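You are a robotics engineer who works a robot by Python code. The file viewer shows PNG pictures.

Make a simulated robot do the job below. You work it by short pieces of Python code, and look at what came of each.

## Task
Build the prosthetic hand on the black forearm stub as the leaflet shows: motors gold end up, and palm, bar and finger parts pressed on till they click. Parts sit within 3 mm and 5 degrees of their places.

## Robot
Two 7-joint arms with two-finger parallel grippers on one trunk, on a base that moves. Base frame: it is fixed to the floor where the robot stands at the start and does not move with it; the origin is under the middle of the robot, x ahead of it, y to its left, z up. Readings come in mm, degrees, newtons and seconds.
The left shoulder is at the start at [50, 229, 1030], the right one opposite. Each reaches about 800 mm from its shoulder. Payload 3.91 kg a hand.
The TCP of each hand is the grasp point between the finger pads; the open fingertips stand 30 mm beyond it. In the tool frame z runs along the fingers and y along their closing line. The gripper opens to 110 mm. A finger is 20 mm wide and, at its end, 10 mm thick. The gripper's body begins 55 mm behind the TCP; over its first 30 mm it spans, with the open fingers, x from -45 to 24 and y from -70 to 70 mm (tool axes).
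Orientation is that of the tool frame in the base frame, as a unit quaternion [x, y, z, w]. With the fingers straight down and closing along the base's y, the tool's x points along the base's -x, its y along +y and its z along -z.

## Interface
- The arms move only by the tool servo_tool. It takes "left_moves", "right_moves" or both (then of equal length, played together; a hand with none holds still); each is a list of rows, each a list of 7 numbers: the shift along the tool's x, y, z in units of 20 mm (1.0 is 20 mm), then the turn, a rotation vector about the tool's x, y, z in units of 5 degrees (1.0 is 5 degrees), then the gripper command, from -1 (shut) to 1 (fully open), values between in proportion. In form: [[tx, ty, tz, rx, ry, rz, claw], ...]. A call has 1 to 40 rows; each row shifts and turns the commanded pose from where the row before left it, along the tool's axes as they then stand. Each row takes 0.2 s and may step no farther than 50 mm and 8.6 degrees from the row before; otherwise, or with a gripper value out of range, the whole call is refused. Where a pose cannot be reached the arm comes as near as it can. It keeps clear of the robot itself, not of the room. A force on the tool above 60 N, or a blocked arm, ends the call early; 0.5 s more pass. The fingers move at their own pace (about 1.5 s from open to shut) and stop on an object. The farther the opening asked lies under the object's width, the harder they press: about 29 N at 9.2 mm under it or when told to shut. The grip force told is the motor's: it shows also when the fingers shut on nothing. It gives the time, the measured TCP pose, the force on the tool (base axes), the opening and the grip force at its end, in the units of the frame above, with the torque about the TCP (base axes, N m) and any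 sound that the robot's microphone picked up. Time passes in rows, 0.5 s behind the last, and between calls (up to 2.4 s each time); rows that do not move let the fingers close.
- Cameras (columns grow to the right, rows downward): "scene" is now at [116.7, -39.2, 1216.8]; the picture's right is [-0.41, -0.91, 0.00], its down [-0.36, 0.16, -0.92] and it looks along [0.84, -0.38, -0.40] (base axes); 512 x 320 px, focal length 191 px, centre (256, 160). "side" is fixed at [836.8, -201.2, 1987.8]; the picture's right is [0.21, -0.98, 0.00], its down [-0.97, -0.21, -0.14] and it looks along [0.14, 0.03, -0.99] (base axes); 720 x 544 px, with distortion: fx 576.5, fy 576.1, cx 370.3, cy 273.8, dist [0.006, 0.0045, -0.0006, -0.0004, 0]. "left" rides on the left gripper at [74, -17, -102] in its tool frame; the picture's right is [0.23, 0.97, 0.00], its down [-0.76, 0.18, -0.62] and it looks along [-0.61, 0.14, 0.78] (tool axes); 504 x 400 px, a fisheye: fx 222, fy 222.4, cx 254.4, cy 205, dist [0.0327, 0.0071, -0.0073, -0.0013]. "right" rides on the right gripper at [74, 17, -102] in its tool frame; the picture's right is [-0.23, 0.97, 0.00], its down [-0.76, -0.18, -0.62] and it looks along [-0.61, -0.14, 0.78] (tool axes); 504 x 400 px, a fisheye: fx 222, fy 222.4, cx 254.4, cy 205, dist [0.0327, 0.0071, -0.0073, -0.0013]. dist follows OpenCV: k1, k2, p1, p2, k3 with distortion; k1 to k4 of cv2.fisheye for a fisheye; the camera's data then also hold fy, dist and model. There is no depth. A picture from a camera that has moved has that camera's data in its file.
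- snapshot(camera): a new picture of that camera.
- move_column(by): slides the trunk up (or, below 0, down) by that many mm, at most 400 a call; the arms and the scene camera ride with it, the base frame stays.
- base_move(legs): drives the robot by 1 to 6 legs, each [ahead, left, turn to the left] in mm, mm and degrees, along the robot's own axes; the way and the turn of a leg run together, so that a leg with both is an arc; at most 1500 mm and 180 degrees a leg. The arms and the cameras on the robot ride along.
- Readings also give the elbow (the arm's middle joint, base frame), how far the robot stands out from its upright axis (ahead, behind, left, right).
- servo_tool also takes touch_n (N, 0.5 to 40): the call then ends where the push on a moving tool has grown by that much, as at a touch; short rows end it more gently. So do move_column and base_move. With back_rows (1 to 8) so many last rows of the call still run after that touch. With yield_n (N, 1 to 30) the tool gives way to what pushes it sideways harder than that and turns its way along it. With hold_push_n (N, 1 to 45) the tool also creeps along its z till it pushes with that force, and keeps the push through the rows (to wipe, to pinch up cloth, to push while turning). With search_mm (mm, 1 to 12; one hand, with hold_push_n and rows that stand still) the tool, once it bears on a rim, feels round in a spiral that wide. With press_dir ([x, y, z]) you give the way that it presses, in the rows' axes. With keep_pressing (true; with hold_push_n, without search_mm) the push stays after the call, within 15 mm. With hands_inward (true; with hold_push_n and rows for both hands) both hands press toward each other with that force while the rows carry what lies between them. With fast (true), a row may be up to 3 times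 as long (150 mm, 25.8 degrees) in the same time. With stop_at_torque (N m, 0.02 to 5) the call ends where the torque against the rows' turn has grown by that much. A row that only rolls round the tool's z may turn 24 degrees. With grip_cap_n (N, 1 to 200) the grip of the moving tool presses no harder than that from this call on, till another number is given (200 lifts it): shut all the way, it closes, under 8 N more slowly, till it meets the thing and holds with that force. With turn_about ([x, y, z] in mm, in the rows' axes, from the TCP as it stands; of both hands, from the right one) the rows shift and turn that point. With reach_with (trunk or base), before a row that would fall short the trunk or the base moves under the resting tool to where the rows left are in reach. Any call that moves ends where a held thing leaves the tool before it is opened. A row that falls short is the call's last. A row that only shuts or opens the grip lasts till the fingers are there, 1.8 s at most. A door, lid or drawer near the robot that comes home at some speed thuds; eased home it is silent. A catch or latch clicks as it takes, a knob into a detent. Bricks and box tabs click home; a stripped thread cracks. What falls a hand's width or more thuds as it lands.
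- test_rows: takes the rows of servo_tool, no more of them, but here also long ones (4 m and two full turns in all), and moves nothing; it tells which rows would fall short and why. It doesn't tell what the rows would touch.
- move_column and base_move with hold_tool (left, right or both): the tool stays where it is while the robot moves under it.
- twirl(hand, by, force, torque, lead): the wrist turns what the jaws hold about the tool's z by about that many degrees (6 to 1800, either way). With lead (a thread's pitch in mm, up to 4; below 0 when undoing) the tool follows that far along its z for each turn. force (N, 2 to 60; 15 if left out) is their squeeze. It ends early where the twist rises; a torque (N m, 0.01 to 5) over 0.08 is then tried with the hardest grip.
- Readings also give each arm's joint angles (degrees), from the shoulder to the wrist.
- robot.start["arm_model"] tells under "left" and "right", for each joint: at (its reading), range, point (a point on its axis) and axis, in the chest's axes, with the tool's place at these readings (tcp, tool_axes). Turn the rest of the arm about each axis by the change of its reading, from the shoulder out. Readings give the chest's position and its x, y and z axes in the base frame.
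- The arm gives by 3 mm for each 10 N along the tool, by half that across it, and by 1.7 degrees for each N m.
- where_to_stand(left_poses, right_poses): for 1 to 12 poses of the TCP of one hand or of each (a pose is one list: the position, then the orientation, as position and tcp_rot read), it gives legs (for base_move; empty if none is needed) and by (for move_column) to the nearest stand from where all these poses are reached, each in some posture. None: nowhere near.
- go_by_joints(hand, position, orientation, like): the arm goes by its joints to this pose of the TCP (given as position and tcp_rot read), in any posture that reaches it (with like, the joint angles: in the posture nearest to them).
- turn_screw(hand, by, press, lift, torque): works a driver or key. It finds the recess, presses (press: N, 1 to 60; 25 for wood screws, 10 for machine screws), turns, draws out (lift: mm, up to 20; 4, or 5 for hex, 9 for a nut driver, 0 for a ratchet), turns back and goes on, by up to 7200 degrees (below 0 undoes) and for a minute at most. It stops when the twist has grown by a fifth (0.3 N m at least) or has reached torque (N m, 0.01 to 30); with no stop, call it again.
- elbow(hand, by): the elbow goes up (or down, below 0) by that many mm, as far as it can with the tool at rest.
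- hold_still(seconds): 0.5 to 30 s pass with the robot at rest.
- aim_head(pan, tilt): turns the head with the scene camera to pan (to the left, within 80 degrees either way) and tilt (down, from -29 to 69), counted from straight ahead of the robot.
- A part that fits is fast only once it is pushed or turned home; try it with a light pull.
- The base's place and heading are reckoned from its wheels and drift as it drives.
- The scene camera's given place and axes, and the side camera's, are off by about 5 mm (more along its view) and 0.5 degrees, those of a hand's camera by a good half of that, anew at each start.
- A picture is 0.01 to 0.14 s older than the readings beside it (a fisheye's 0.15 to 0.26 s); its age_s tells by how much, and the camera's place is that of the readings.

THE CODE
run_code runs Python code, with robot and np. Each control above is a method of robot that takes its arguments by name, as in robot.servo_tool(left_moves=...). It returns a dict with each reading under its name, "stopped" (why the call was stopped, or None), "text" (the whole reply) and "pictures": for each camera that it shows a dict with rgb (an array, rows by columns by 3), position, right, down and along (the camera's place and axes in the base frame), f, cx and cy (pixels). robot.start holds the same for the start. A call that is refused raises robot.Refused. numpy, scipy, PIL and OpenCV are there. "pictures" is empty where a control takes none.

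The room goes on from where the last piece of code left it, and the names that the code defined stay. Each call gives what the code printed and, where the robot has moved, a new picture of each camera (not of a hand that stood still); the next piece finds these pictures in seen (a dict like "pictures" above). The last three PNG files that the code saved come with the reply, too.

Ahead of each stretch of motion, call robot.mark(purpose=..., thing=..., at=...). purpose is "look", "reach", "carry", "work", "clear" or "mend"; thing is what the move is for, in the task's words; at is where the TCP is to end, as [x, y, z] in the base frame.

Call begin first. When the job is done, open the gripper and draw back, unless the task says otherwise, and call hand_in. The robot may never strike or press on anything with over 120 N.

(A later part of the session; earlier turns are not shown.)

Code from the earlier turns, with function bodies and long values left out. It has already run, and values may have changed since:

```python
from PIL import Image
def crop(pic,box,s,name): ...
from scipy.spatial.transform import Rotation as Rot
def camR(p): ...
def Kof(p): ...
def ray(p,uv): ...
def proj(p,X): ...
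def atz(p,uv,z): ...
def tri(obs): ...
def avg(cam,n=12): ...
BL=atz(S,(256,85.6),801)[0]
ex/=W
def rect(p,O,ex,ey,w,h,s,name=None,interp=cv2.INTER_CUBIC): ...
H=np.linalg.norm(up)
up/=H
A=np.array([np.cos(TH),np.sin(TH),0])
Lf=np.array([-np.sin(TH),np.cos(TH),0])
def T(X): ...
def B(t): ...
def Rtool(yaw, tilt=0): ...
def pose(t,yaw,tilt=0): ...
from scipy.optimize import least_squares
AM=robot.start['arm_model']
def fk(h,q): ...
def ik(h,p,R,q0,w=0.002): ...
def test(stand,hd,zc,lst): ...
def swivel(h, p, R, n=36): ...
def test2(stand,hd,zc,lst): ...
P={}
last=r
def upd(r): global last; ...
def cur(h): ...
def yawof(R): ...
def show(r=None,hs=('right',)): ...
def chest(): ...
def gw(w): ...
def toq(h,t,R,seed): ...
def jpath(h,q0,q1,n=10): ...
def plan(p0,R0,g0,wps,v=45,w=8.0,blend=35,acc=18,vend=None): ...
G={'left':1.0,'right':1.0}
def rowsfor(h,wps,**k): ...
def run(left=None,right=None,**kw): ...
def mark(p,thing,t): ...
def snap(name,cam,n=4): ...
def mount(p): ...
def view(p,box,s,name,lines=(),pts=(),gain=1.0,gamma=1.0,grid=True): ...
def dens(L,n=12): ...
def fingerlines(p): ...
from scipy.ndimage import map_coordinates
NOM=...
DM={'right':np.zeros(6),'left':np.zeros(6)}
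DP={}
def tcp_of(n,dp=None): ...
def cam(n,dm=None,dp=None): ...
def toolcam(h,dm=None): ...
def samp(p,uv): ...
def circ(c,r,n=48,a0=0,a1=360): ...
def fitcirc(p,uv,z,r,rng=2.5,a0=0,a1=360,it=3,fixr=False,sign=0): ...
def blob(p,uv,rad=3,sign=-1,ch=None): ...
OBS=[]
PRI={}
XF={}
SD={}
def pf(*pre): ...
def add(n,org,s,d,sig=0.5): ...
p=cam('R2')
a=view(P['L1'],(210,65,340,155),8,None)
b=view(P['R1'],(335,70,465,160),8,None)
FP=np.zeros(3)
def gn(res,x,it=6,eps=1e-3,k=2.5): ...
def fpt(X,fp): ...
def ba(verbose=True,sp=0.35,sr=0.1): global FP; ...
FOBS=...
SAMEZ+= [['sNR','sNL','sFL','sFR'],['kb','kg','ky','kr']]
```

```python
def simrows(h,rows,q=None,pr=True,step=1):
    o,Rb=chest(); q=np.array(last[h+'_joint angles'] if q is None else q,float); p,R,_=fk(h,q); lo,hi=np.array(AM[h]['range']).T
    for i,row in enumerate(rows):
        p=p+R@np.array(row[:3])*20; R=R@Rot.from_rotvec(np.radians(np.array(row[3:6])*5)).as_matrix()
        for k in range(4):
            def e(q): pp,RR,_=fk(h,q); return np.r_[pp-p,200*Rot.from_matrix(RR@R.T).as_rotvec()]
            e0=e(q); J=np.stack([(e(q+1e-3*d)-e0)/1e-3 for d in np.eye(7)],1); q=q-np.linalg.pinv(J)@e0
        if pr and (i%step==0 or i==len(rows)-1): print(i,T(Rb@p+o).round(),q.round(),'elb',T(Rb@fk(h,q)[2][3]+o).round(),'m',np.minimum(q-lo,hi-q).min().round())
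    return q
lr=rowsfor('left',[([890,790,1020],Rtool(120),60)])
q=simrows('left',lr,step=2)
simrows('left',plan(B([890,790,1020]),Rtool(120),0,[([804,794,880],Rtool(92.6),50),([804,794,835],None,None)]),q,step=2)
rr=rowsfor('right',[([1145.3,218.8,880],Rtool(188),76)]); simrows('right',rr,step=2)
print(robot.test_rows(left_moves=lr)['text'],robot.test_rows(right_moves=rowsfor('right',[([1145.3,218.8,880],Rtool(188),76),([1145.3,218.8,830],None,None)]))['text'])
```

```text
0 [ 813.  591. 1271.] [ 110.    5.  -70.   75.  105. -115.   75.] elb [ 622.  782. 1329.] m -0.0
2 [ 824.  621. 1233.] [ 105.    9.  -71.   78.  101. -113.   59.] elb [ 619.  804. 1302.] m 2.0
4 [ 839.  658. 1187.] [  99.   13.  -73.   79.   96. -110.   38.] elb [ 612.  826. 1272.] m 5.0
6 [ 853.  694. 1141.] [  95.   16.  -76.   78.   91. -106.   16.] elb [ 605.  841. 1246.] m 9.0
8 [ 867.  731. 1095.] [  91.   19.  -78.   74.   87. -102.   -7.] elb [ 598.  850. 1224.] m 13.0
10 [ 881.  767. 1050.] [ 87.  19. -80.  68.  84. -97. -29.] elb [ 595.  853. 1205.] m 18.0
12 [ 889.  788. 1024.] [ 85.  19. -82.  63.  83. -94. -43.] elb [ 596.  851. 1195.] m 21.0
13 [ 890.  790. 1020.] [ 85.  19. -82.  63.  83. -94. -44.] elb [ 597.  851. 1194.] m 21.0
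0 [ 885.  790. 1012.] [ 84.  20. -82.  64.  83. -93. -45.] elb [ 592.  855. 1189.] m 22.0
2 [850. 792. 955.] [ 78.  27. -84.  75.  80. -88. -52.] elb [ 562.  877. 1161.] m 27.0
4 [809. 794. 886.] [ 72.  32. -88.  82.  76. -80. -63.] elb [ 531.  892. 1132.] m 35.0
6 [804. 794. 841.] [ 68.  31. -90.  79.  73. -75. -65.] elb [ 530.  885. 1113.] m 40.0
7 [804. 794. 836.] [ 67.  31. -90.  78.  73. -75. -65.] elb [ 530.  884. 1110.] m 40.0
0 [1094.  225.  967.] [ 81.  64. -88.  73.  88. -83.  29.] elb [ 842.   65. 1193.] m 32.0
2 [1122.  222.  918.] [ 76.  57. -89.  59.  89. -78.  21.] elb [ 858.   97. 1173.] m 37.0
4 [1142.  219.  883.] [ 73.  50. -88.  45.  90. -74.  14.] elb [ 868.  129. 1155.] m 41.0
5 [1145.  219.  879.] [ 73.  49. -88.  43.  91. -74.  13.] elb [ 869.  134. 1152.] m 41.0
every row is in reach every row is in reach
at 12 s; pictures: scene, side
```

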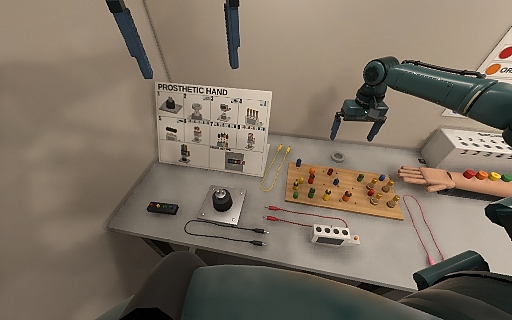

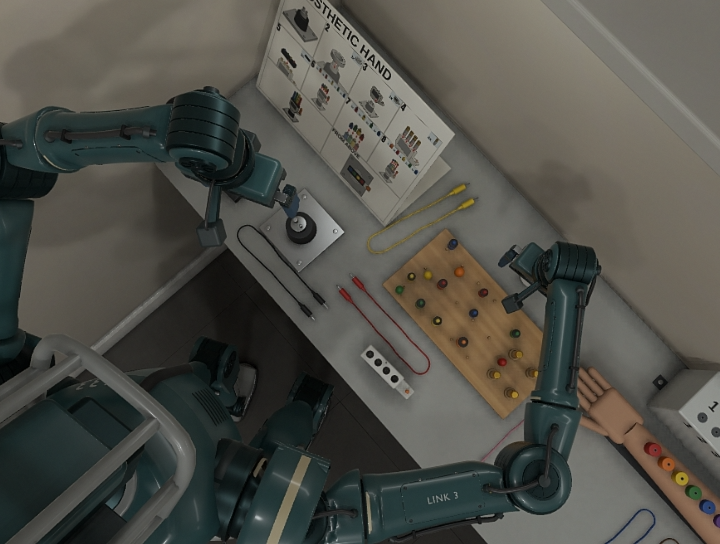

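```python
mark('reach','wrist ring',[1145.3,218.8,872])
rr=rowsfor('right',[([1145.3,218.8,900],Rtool(188),76),([1145.3,218.8,872],None,None)],v=22,acc=10)
print(len(rr),len(lr))
run(left=lr,right=rr)
snap('R3','right'); snap('L2','left')
p=cam('R3'); view(p,(150,60,360,230),6,'a.png',[circ(XF['ring'],26.5),circ(XF['ring'],16.5)]+fingerlines(p))
view(cam('L2'),(60,0,400,230),4,'b.png',pts=list(XF.values()))
```

```text
9 14
left T [ 891.36  789.27 1020.1 ] yaw 120.11 z [-0.47 -0.02] F [-0.18  0.24 -0.1 ] M [0.01 0.01 0.01] w 60.3 g 0.1 q [ 90.  19. -92.  62.  91. -89. -44.] elb [ 599.  850. 1221.]
right T [1144.8   220.57  872.5 ] yaw 188.01 z [ 0.19 -0.17] F [ 0.   0.  -0.6] M [-0.03  0.02  0.03] w 76.0 g 0.0 q [ 71.  48. -87.  42.  90. -73.  13.] elb [ 868.  136. 1148.]
t 15.1 stopped None ["left joints allow a turn about the tool's z of: [120.0, -210.0]", "right joints allow a turn about the tool's z of: [160.0, -180.0]"]
at 15 s; pictures: scene, right, left, side, a.png, b.png
```

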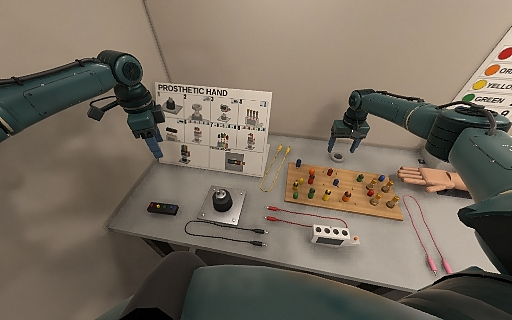

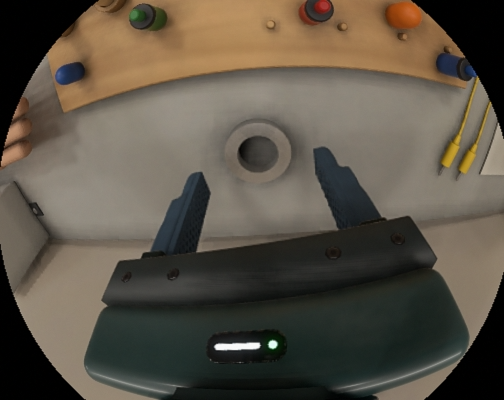

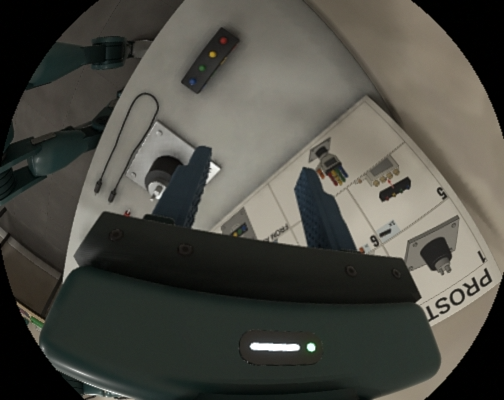

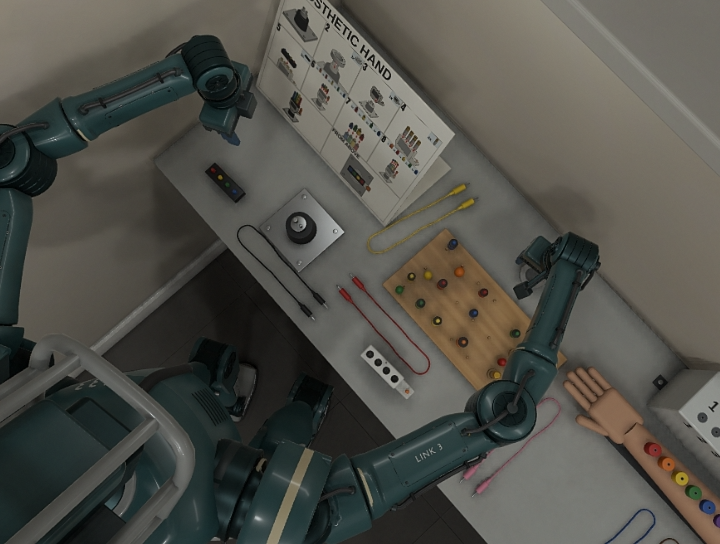

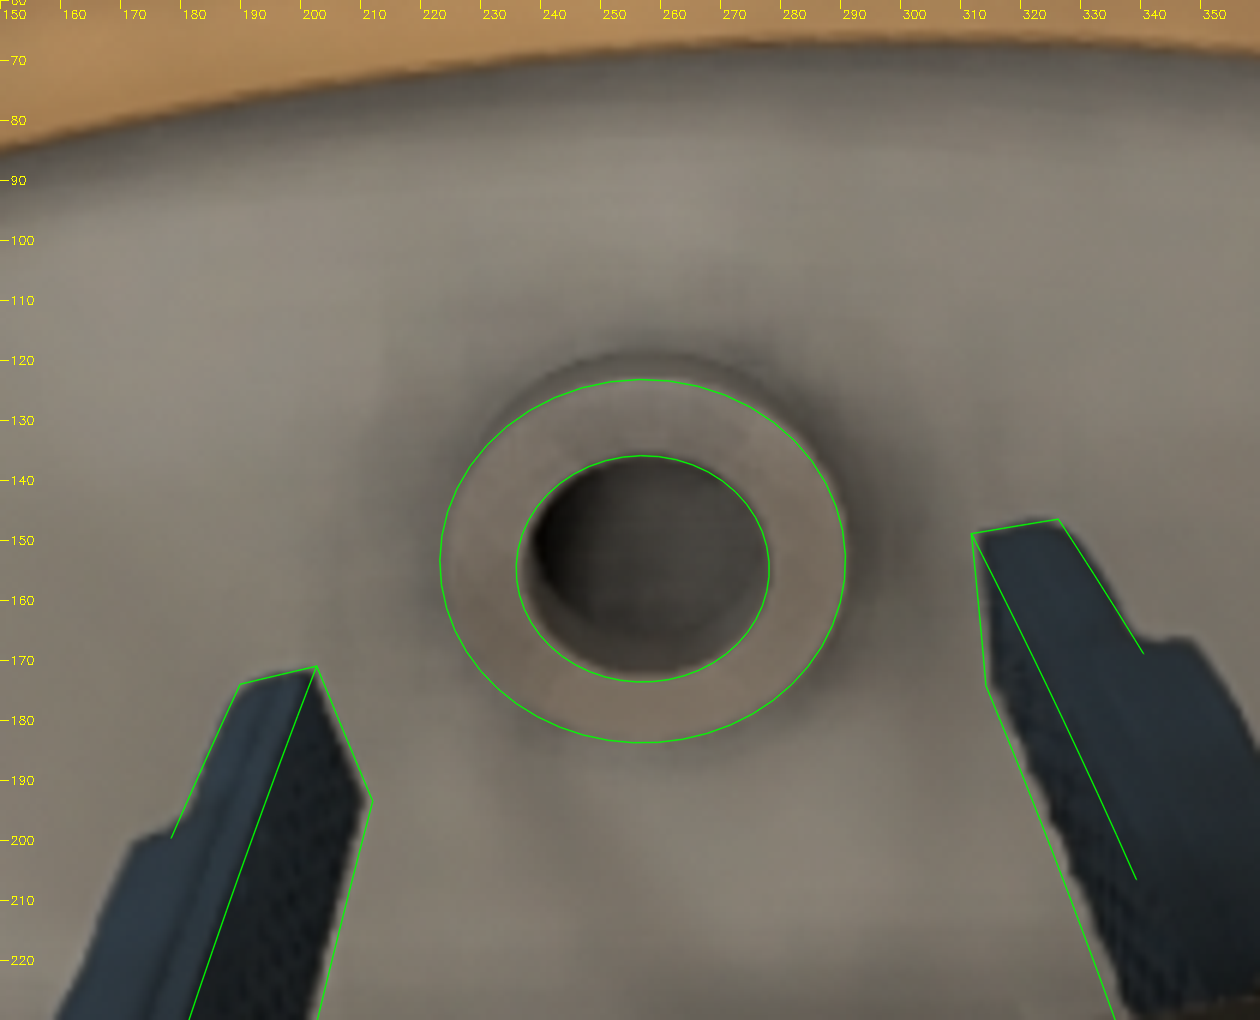

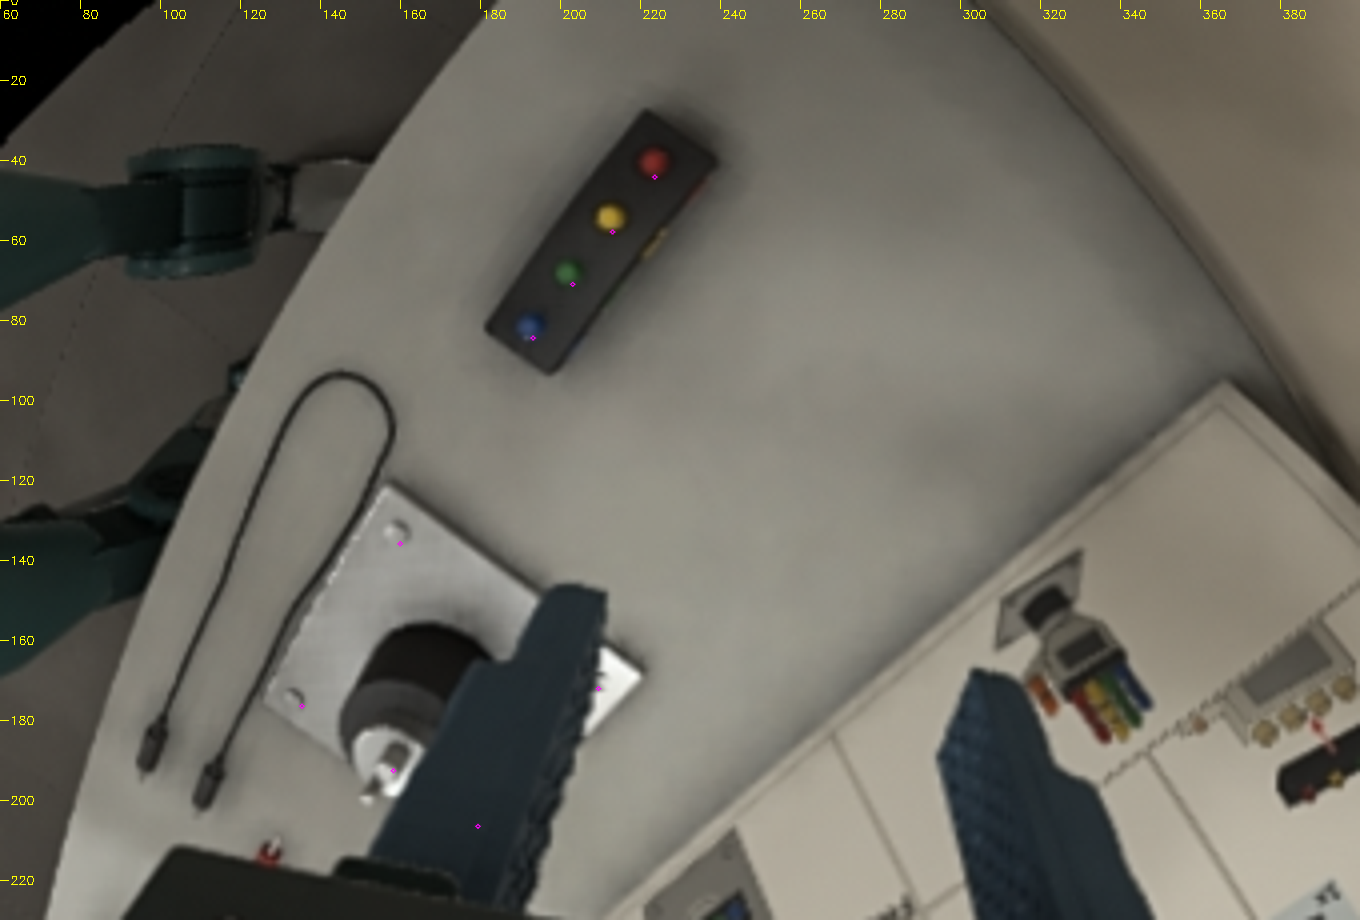

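```python
RAD=dict(ring=16.2,mNL=6.8,mNR=6.8,mFL=6.8,mFR=6.8,r1=9,y1=9,g1=9,b1=8.5,o1=10.5,r2=8.5,y2=8.5,g2=8.5,b2=8,ph1=7.7,ph2=7.7,ph3=7.7,ph4=7.7,neck=15.5)
def auto(n,feats,sig=0.3,rng=2.5,**k):
    p=cam(n)
    for f in feats:
        uv0=proj(p,XF[f])[0]; uv,c,r,e=fitcirc(p,uv0,XF[f][2],RAD[f],rng=rng,**k)
        print(n,f,uv.round(2),'d',(uv-uv0).round(1),'r %.2f e %.2f'%(r,e),T(c)); add(n,(0,0),1,{f:uv},sig)
auto('R2',['ring','mNL','mNR','mFL','mFR','r1','r2','b2','g2'],0.25,1.5)
auto('R3',['ring','g2'],0.25)
add('L2',(60,0),4,dict(kr=(653,161),ky=(610,217),kg=(567,272),kb=(530,326),sNL=(398,533),sNR=(295,700)),0.4)
view(cam('R3'),(40,0,260,125),6,'a.png',pts=list(XF.values())); view(cam('R3'),(260,0,480,125),6,'b.png',pts=list(XF.values()))
```

```text
R2 ring [255.59 160.66] d [-0.   0.7] r 16.27 e 0.10 [1146.34  218.64  818.18]
R2 mNL [139.73   7.59] d [-0.  -0.5] r 5.84 e 0.07 [945.43 129.14 857.84]
R2 mNR [97.12 25.61] d [-0.6  0.3] r 6.47 e 0.20 [945.46  77.97 857.86]
R2 mFL [149.84  64.56] d [ 0. -0.] r 5.76 e 0.09 [1005.42  128.35  857.84]
R2 mFR [108.88  77.7 ] d [-0.2  0.2] r 5.70 e 0.09 [1005.23   77.76  857.86]
R2 r1 [355.2  33.2] d [-0.1  0.1] r 9.20 e 0.11 [992.37 330.42 846.94]
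R2 r2 [287.72  79.78] d [-0.   0.4] r 8.54 e 0.11 [1043.45  261.75  834.37]
R2 b2 [268.  41.] d [0. 0.] r 8.54 e 0.10 [1001.08  244.49  829.47]
R2 g2 [190.07  82.22] d [0.1 0.1] r 8.57 e 0.07 [1034.11  158.75  834.62]
R3 ring [257.96 155.1 ] d [ 0.9 -0.5] r 16.11 e 0.13 [1144.93  219.51  818.18]
R3 g2 [141.81  16.43] d [ 1.2 -2.3] r 8.64 e 0.17 [1032.79  159.74  834.62]
at 15 s; pictures: a.png, b.png
```

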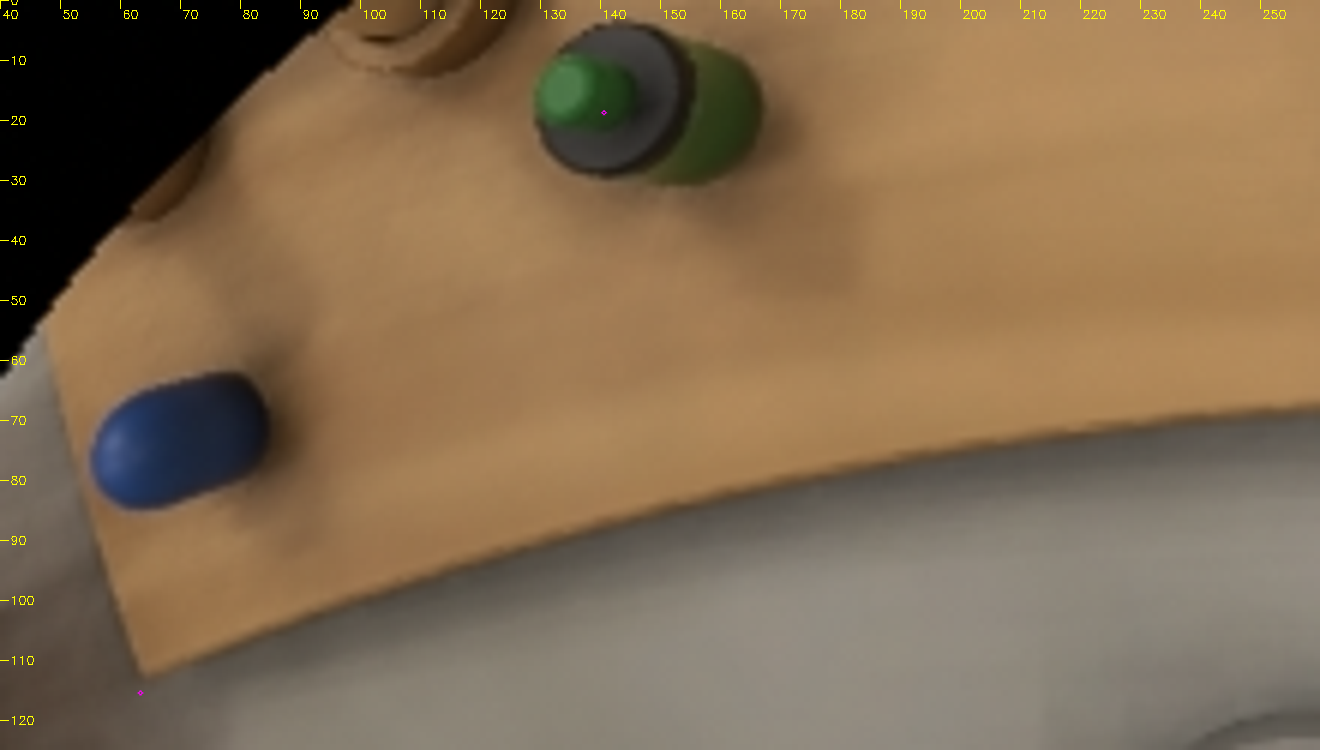

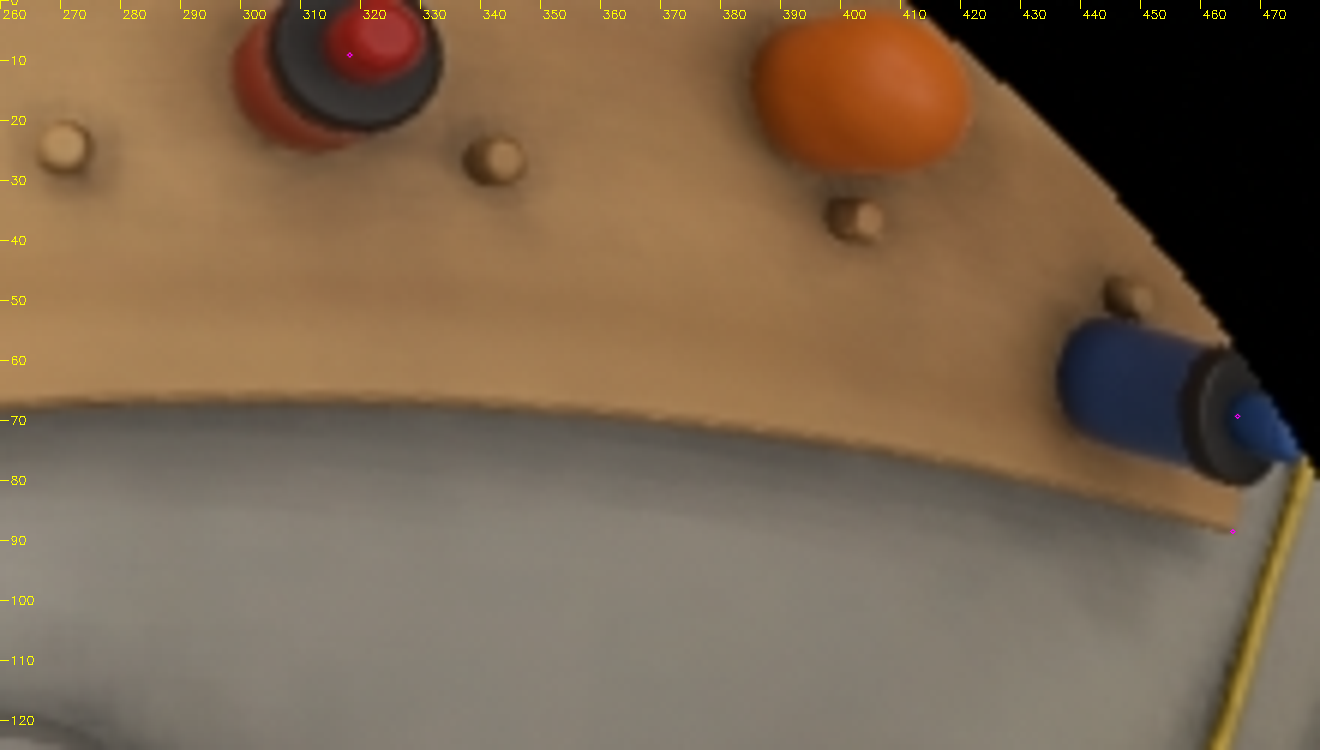

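```python
add('R3',(40,0),6,dict(bFR=(146,679)),0.3)
add('R3',(260,0),6,dict(bFL=(1236,532),r2=(357,50),b1=(1236,416),q1=(64,145),q2=(503,159),q3=(868,220),q4=(1136,299)),0.35)
add('R2',(245,0),8,dict(q1=(134,691),q2=(470,677),q3=(786,680),q4=(1073,698)),0.35)
SAMEZ.append(['q1','q2','q3','q4'])
FOBS+=[('right',[10,-38,30],(202.0,171.3),.5),('right',[-10,-38,30],(210.6,192.5),.5),('right',[10,38,30],(313.5,149.3),.5),('right',[-10,38,30],(315.3,173.5),.5)]
ba(); pf('ring','b','q','s','neck','k')
p=cam('R3'); c=XF['ring']
print(fitcirc(p,proj(p,c)[0],c[2],26.5)[1:])
view(p,(215,110,300,195),12,'a.png',[circ(c,26.7),circ(c-[0,0,12],26.7,48,120,250),circ(c-[0,0,12],16.2,48,-60,70)],gamma=0.8)
```

```text
mount R [ 0.7  -4.08  0.28  0.21 -0.2  -0.32] +- [0.67 0.35 1.09 0.11 0.12 0.1 ] 
mount L [-0.64  2.76  0.9   0.23 -0.02  0.19] +- [0.71 0.42 1.09 0.11 0.15 0.1 ] FP [-0.59  0.58 -0.08]
L1 27 rms 0.21 dp [-0.1  -0.04  0.28 -0.11  0.08  0.04] []
L2 6 rms 0.16 dp [ 0.14 -0.29 -0.04 -0.08 -0.05  0.03] []
R1 31 rms 0.22 dp [-0.03 -0.05  0.27 -0.09 -0.    0.01] []
R2 17 rms 0.13 dp [-0.12  0.53 -0.53  0.16 -0.06 -0.04] []
R3 10 rms 0.11 dp [ 0.12 -0.16  0.02 -0.05  0.01  0.07] []
fingers [[[-0.2, -0.6], [0.1, 0.3], [0.1, 0.4], [-0.3, -0.2], [-0.3, 0.2], [-0.1, 0.5], [-0.1, -0.0], [0.3, -0.1]], [[0.3, -0.3], [0.1, -0.7], [-0.3, 0.3], [-0.2, 0.3]]]
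b1 [1064.42  376.56  838.81] +- [0.83 0.64 1.43]
b2 [1001.14  244.77  827.58] +- [0.63 0.55 2.07]
bFL [1081.26  414.16  809.35] +- [0.94 0.7  1.4 ]
bFR [1081.01   47.33  809.36] +- [0.75 1.06 1.41]
bNL [902.47 413.26 809.34] +- [1.06 0.91 1.41]
bNR [902.62  50.62 809.35] +- [1.22 1.38 1.41]
kb [803.49 762.91 819.7 ] +- [0.83 0.79 1.82]
kg [802.11 784.91 819.71] +- [0.82 0.83 1.82]
kr [799.82 829.59 819.69] +- [0.79 0.94 1.82]
ky [801.3  807.29 819.69] +- [0.8  0.88 1.82]
neck [855.88 611.66 861.65] +- [1.43 0.99 3.39]
q1 [1051.42  234.59  816.67] +- [0.6  0.51 1.59]
q2 [1051.77  282.59  816.67] +- [0.65 0.56 1.59]
q3 [1051.97  330.47  816.68] +- [0.76 0.69 1.58]
q4 [1052.08  377.7   816.65] +- [0.89 0.86 1.58]
ring [1147.56  219.2   813.81] +- [1.41 1.2  3.49]
sFL [906.28 661.73 805.52] +- [1.19 1.02 1.65]
sFR [906.96 561.98 805.52] +- [1.08 0.94 1.64]
sNL [806.46 661.62 805.5 ] +- [0.87 0.77 1.64]
sNR [806.75 561.56 805.53] +- [0.92 0.8  1.64]
(array([1056.9 , -497.49,  813.81]), np.float64(26.645119046185318), 0.09603869586450217)
at 15 s; pictures: a.png
```

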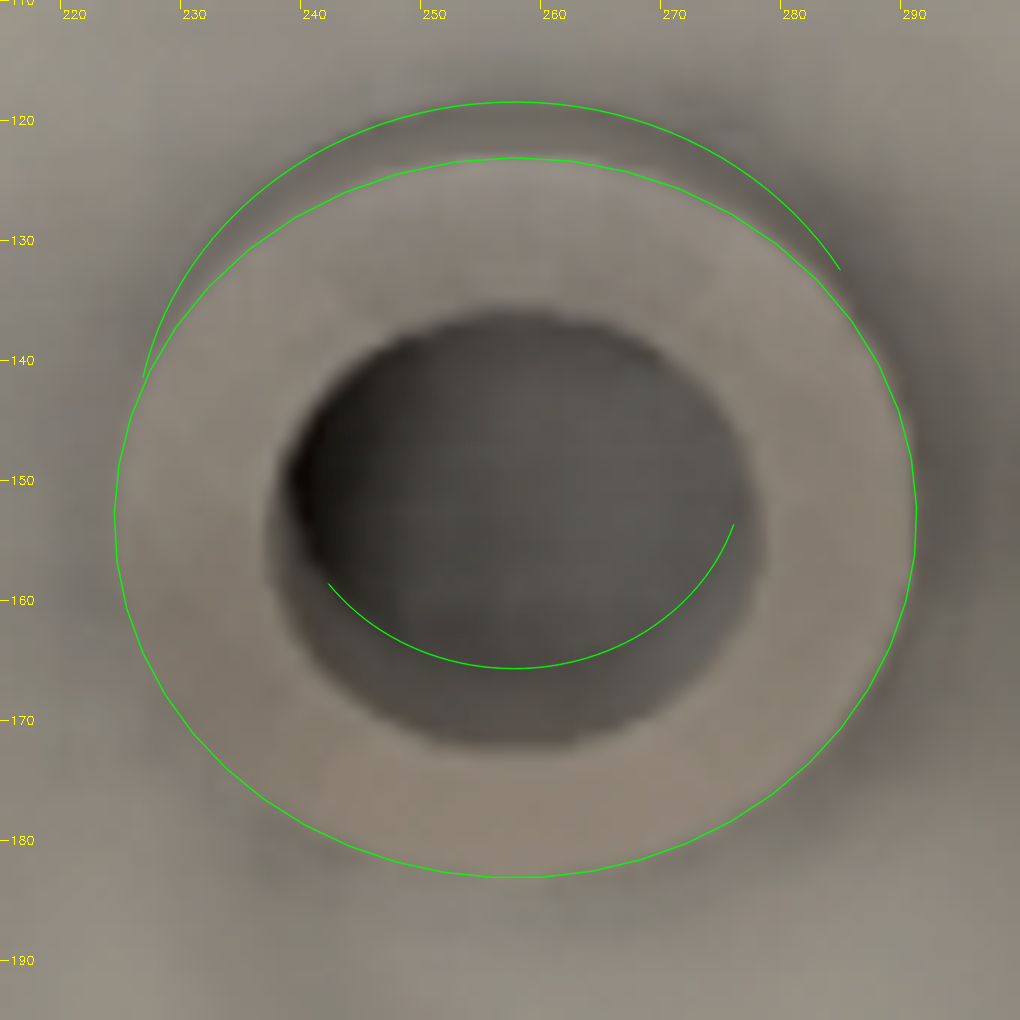

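```python
print('est',T(tcp_of('R3')[0]),'read',T(cur('right')[0]))
rc=T(atz(cam('R3'),proj(cam('R3'),XF['ring'])[0],812)[0]); print(rc)
EST={}
def est(h):
    n=[k for k in P if P[k].get('cam')==h and np.allclose(P[k]['tcp'][0],cur(h)[0],atol=1e-6)]
    return tcp_of(n[-1]) if n else cur(h)
def rowsfor(h,wps,**k):
    p,R=est(h); return plan(p,R,G[h],wps,**k)
def grip(w): return [[0,0,0,0,0,0,gw(w)]]
mark('reach','wrist ring',[rc[0],rc[1],833.5])
run(right=rowsfor('right',[([rc[0],rc[1],833.5],Rtool(188),66)],v=16,acc=9)+grip(40))
snap('R4','right'); print('est',T(est('right')[0]))
p=cam('R4'); view(p,(180,100,340,240),7,'a.png',[circ(B(rc),26.7)]+fingerlines(p),gamma=0.8)
```

```text
est [1146.    219.92  872.48] read [1144.8   220.57  872.5 ]
[1148.45  219.15  812.  ]
right T [1149.04  219.33  832.8 ] yaw 188.26 z [-0.26  0.02] F [0.09 0.56 1.  ] M [-0.   -0.01 -0.01] w 52.8 g 29.0 q [ 67.  42. -85.  30.  91. -70.   6.] elb [ 871.  170. 1123.]
t 17.0 stopped None ["right joints allow a turn about the tool's z of: [160.0, -170.0]"]
est [1148.71  219.44  833.3 ]
at 17 s; pictures: scene, right, side, a.png
```

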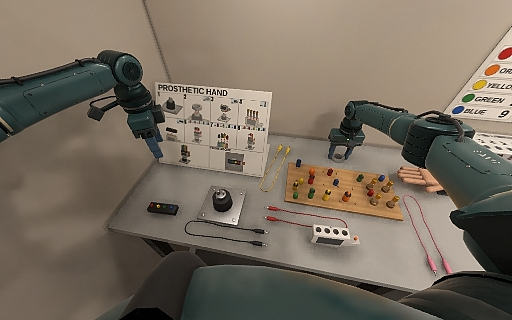

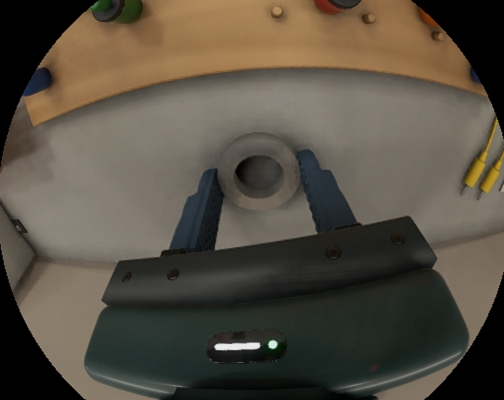

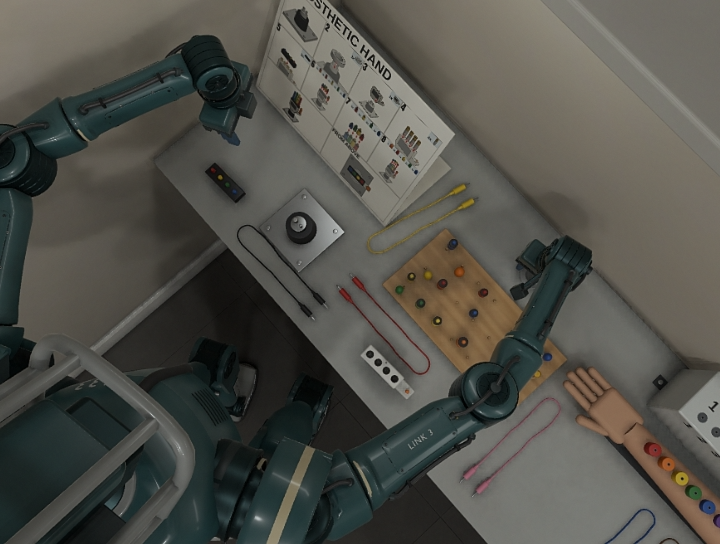

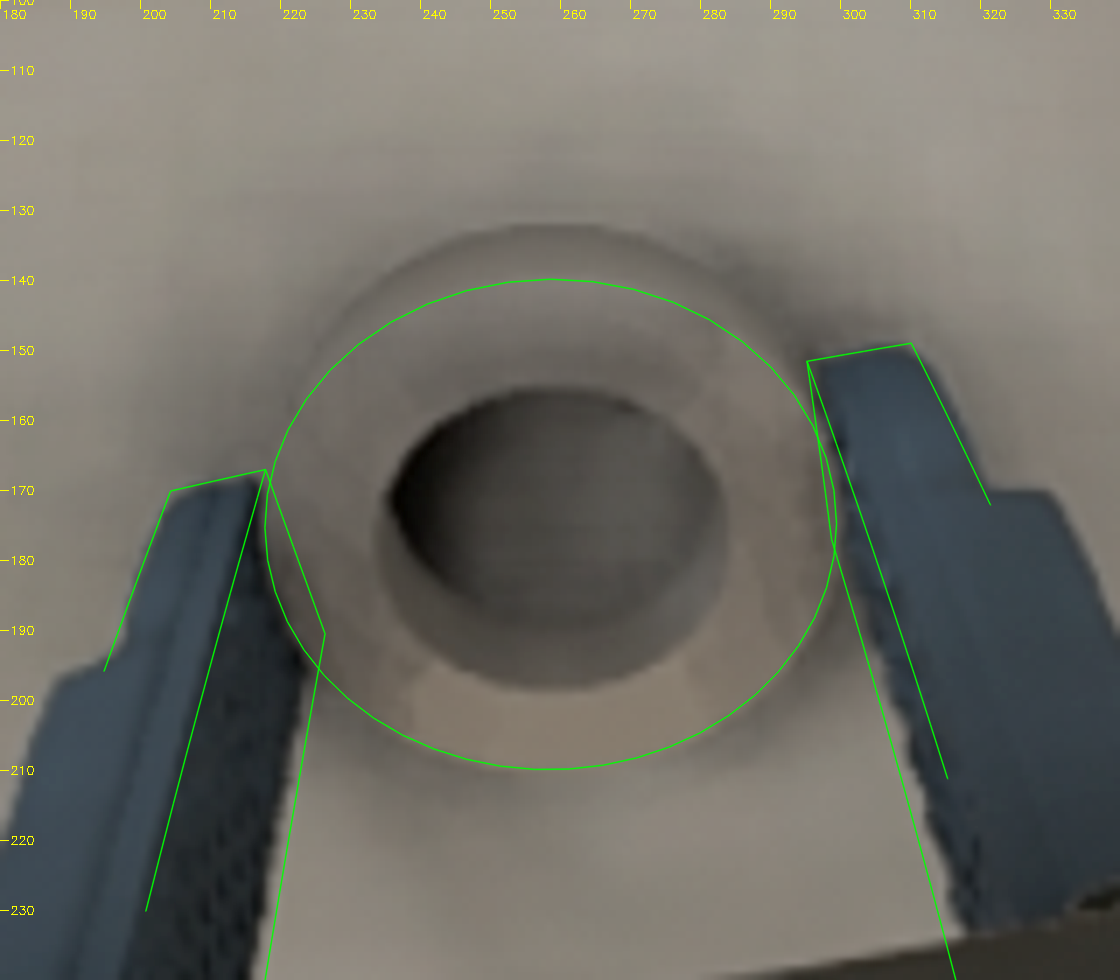

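```python
add('R4',(180,100),7,{}); 
p=cam('R4'); uv,c,r_,e=fitcirc(p,proj(p,B(rc))[0],812,16.2); t,R=p['tcp']; ring_in=R.inv().apply(c-t); print('ring in hand',ring_in,r_,e)
mark('carry','wrist ring',[856,611.6,880])
rr=rowsfor('right',[([1140,222,925],Rtool(192),None),([950,390,955],Rtool(235),None),([856,611.6,945],Rtool(270),None),([856,611.6,925],None,None)])
simrows('right',rr,step=4)
run(right=rr)
snap('R5','right'); snap('L3','left')
p=cam('R5'); view(p,(150,40,370,240),6,'a.png',pts=list(XF.values()),gamma=0.8)
```

```text
ring in hand [ 0.07 -0.02 21.31] 16.62023727237805 0.10631233235940815
0 [1148.  220.  842.] [ 68.  44. -85.  34.  90. -71.   8.] elb [ 871.  158. 1131.] m 32.0
4 [1084.  272.  932.] [ 76.  59. -87.  74.  86. -80.  18.] elb [ 854.   87. 1178.] m 35.0
8 [958. 387. 952.] [ 78.  56. -89. 103.  82. -83.  22.] elb [ 863.  104. 1180.] m 32.0
12 [886. 542. 947.] [ 79.  29. -90.  96.  80. -85.  15.] elb [ 889.  243. 1165.] m 30.0
16 [856. 612. 924.] [ 77.  16. -92.  85.  79. -83.   8.] elb [ 876.  315. 1152.] m 32.0
right T [856.15 609.85 923.  ] yaw 269.87 z [0.15 0.05] F [-0.24  0.32 -1.1 ] M [ 0.02 -0.01  0.  ] w 52.8 g 28.9 q [ 78.  16. -93.  85.  79. -83.   8.] elb [ 879.  312. 1156.]
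t 20.8 stopped None ["right joints allow a turn about the tool's z of: [180.0, -180.0]"]
at 21 s; pictures: scene, right, side, a.png
```

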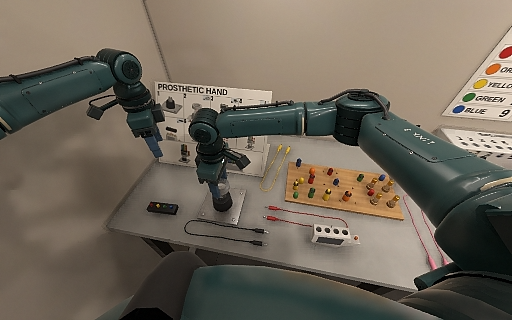

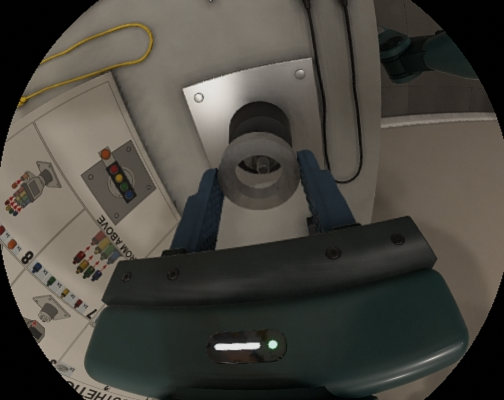

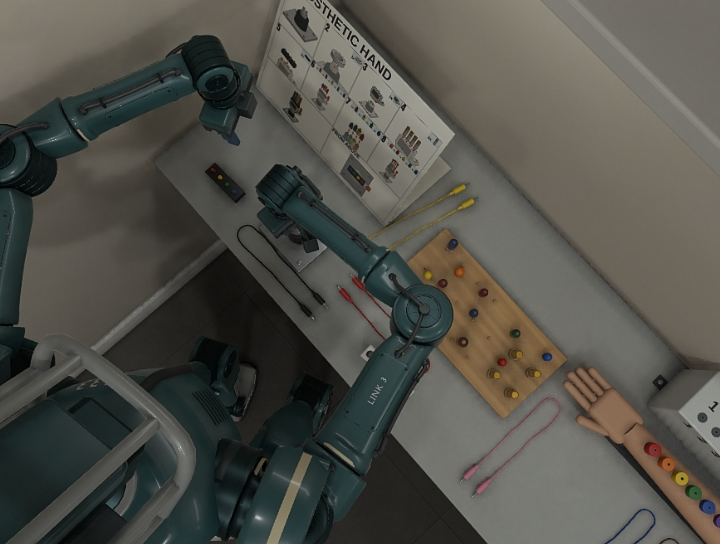

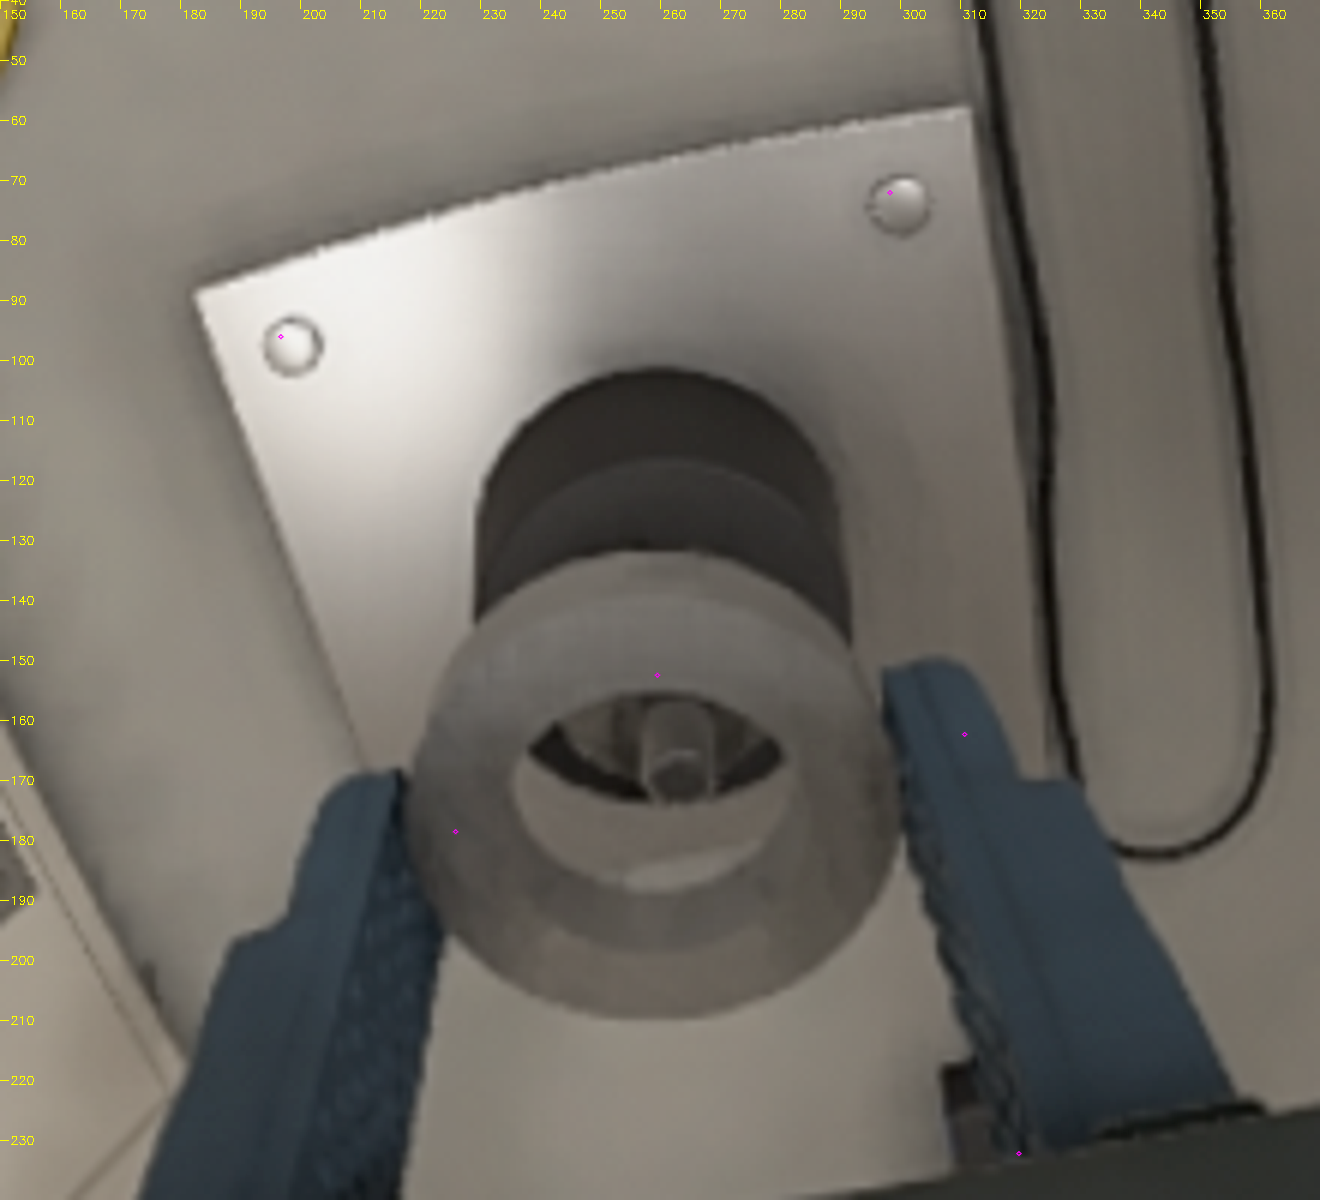

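```python
add('R5',(150,40),6,dict(sFR=(293,346),sNR=(899,205),pFR=(193,291),pNR=(970,105)),0.25)
add('L2',(60,0),4,dict(pNL=(387,481),pFL=(645,675)),0.4)
add('L1',(210,65),8,dict(pFR=(52,335),pFL=(355,565),pNL=(619,296)),0.5)
add('R1',(335,-20),8,dict(pFR=(80,1195)),0.5)
PRI['pNR']=(804,5); SAMEZ.append(['pFR','pNR','pFL','pNL'])
PRI['bNR']=(810,1.5)
auto('R4',['q1'] if 0 else [])
ba(); pf('s','neck','p','bN')
sc=np.mean([XF[f] for f in('sFL','sFR','sNL','sNR')],0); print('screw centre',T(sc))
p=cam('R5'); zb=XF['pFR'][2]
print('base',[T(x) if np.ndim(x) and len(x)==3 else x for x in fitcirc(p,proj(p,[sc[0],sc[1],zb])[0],zb,30,rng=3,a0=190,a1=350)])
ax=np.array([sc[0],sc[1],0])
view(p,(215,90,305,200),10,'a.png',[circ(ax+[0,0,zb],30),circ(ax+[0,0,846],27),circ(ax+[0,0,862],15.5)],gamma=0.6)
p=cam('L2'); a=view(p,(130,145,200,215),12,None,[circ(ax+[0,0,zb],30),circ(ax+[0,0,846],27),circ(ax+[0,0,862],15.5)],gamma=0.6); b=view(cam('L3'),(130,145,200,215),12,None,gamma=0.6)
Image.fromarray(np.hstack([a,b])).save('b.png')
off=np.array([-8,-8,0.]); O=BL+B(off)+up*H
im=rect(cam('R5'),O+ex*200+(-up)*100,ex,-up,220,205,6); Image.fromarray(np.clip(im*1.5,0,255).astype(np.uint8)).save('c.png')
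```

```text
mount R [ 1.49 -3.98 -0.82  0.18 -0.2  -0.3 ] +- [0.53 0.34 0.8  0.1  0.12 0.09] 
mount L [ 0.15  2.54 -0.16  0.18 -0.05  0.23] +- [0.59 0.41 0.86 0.11 0.13 0.1 ] FP [-0.49  1.08  0.15]
L1 30 rms 0.25 dp [-0.07  0.12  0.41 -0.07  0.06  0.05] []
L2 8 rms 0.17 dp [ 0.03 -0.26 -0.05 -0.06 -0.03  0.  ] []
R1 32 rms 0.23 dp [ 0.    0.01  0.3  -0.06 -0.02 -0.  ] []
R2 17 rms 0.13 dp [-0.13  0.57 -0.58  0.16 -0.07 -0.05] []
R3 10 rms 0.11 dp [ 0.15 -0.12 -0.07 -0.06 -0.    0.06] []
R5 4 rms 0.04 dp [ 0.01 -0.34 -0.02 -0.06 -0.01  0.02] []
fingers [[[-0.1, -0.5], [0.2, 0.4], [-0.0, 0.4], [-0.4, -0.2], [-0.4, 0.3], [-0.2, 0.6], [0.1, -0.0], [0.5, -0.1]], [[0.3, -0.2], [0.2, -0.6], [-0.4, 0.1], [-0.3, 0.2]]]
bNL [901.71 413.63 810.19] +- [0.93 0.84 0.99]
bNR [901.59  50.88 810.2 ] +- [1.17 1.23 0.99]
neck [855.2  612.03 862.9 ] +- [1.34 0.96 3.24]
pFL [919.98 677.1  804.79] +- [0.75 0.95 1.64]
pFR [919.36 549.12 804.81] +- [0.68 0.52 1.64]
pNL [790.95 677.34 804.81] +- [0.88 0.79 1.64]
pNR [791.54 548.49 804.81] +- [0.61 0.55 1.64]
ph1 [793.2  257.67 872.12] +- [0.92 0.87 2.26]
ph2 [791.95 279.7  872.12] +- [0.91 0.86 2.26]
ph3 [790.71 301.5  872.12] +- [0.79 0.77 2.26]
ph4 [789.15 323.33 872.12] +- [0.79 0.75 2.26]
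sFL [905.63 662.17 806.8 ] +- [1.09 0.98 1.32]
sFR [905.56 562.96 806.79] +- [0.58 0.46 1.31]
sNL [805.82 662.24 806.77] +- [0.73 0.68 1.31]
sNR [805.78 562.59 806.82] +- [0.52 0.45 1.31]
screw centre [855.7  612.49 806.79]
base [array([259.74, 131.39]), array([855.5 , 613.61, 804.81]), np.float64(32.13946957582853), 0.06391277002954868]
at 21 s; pictures: a.png, b.png, c.png
```

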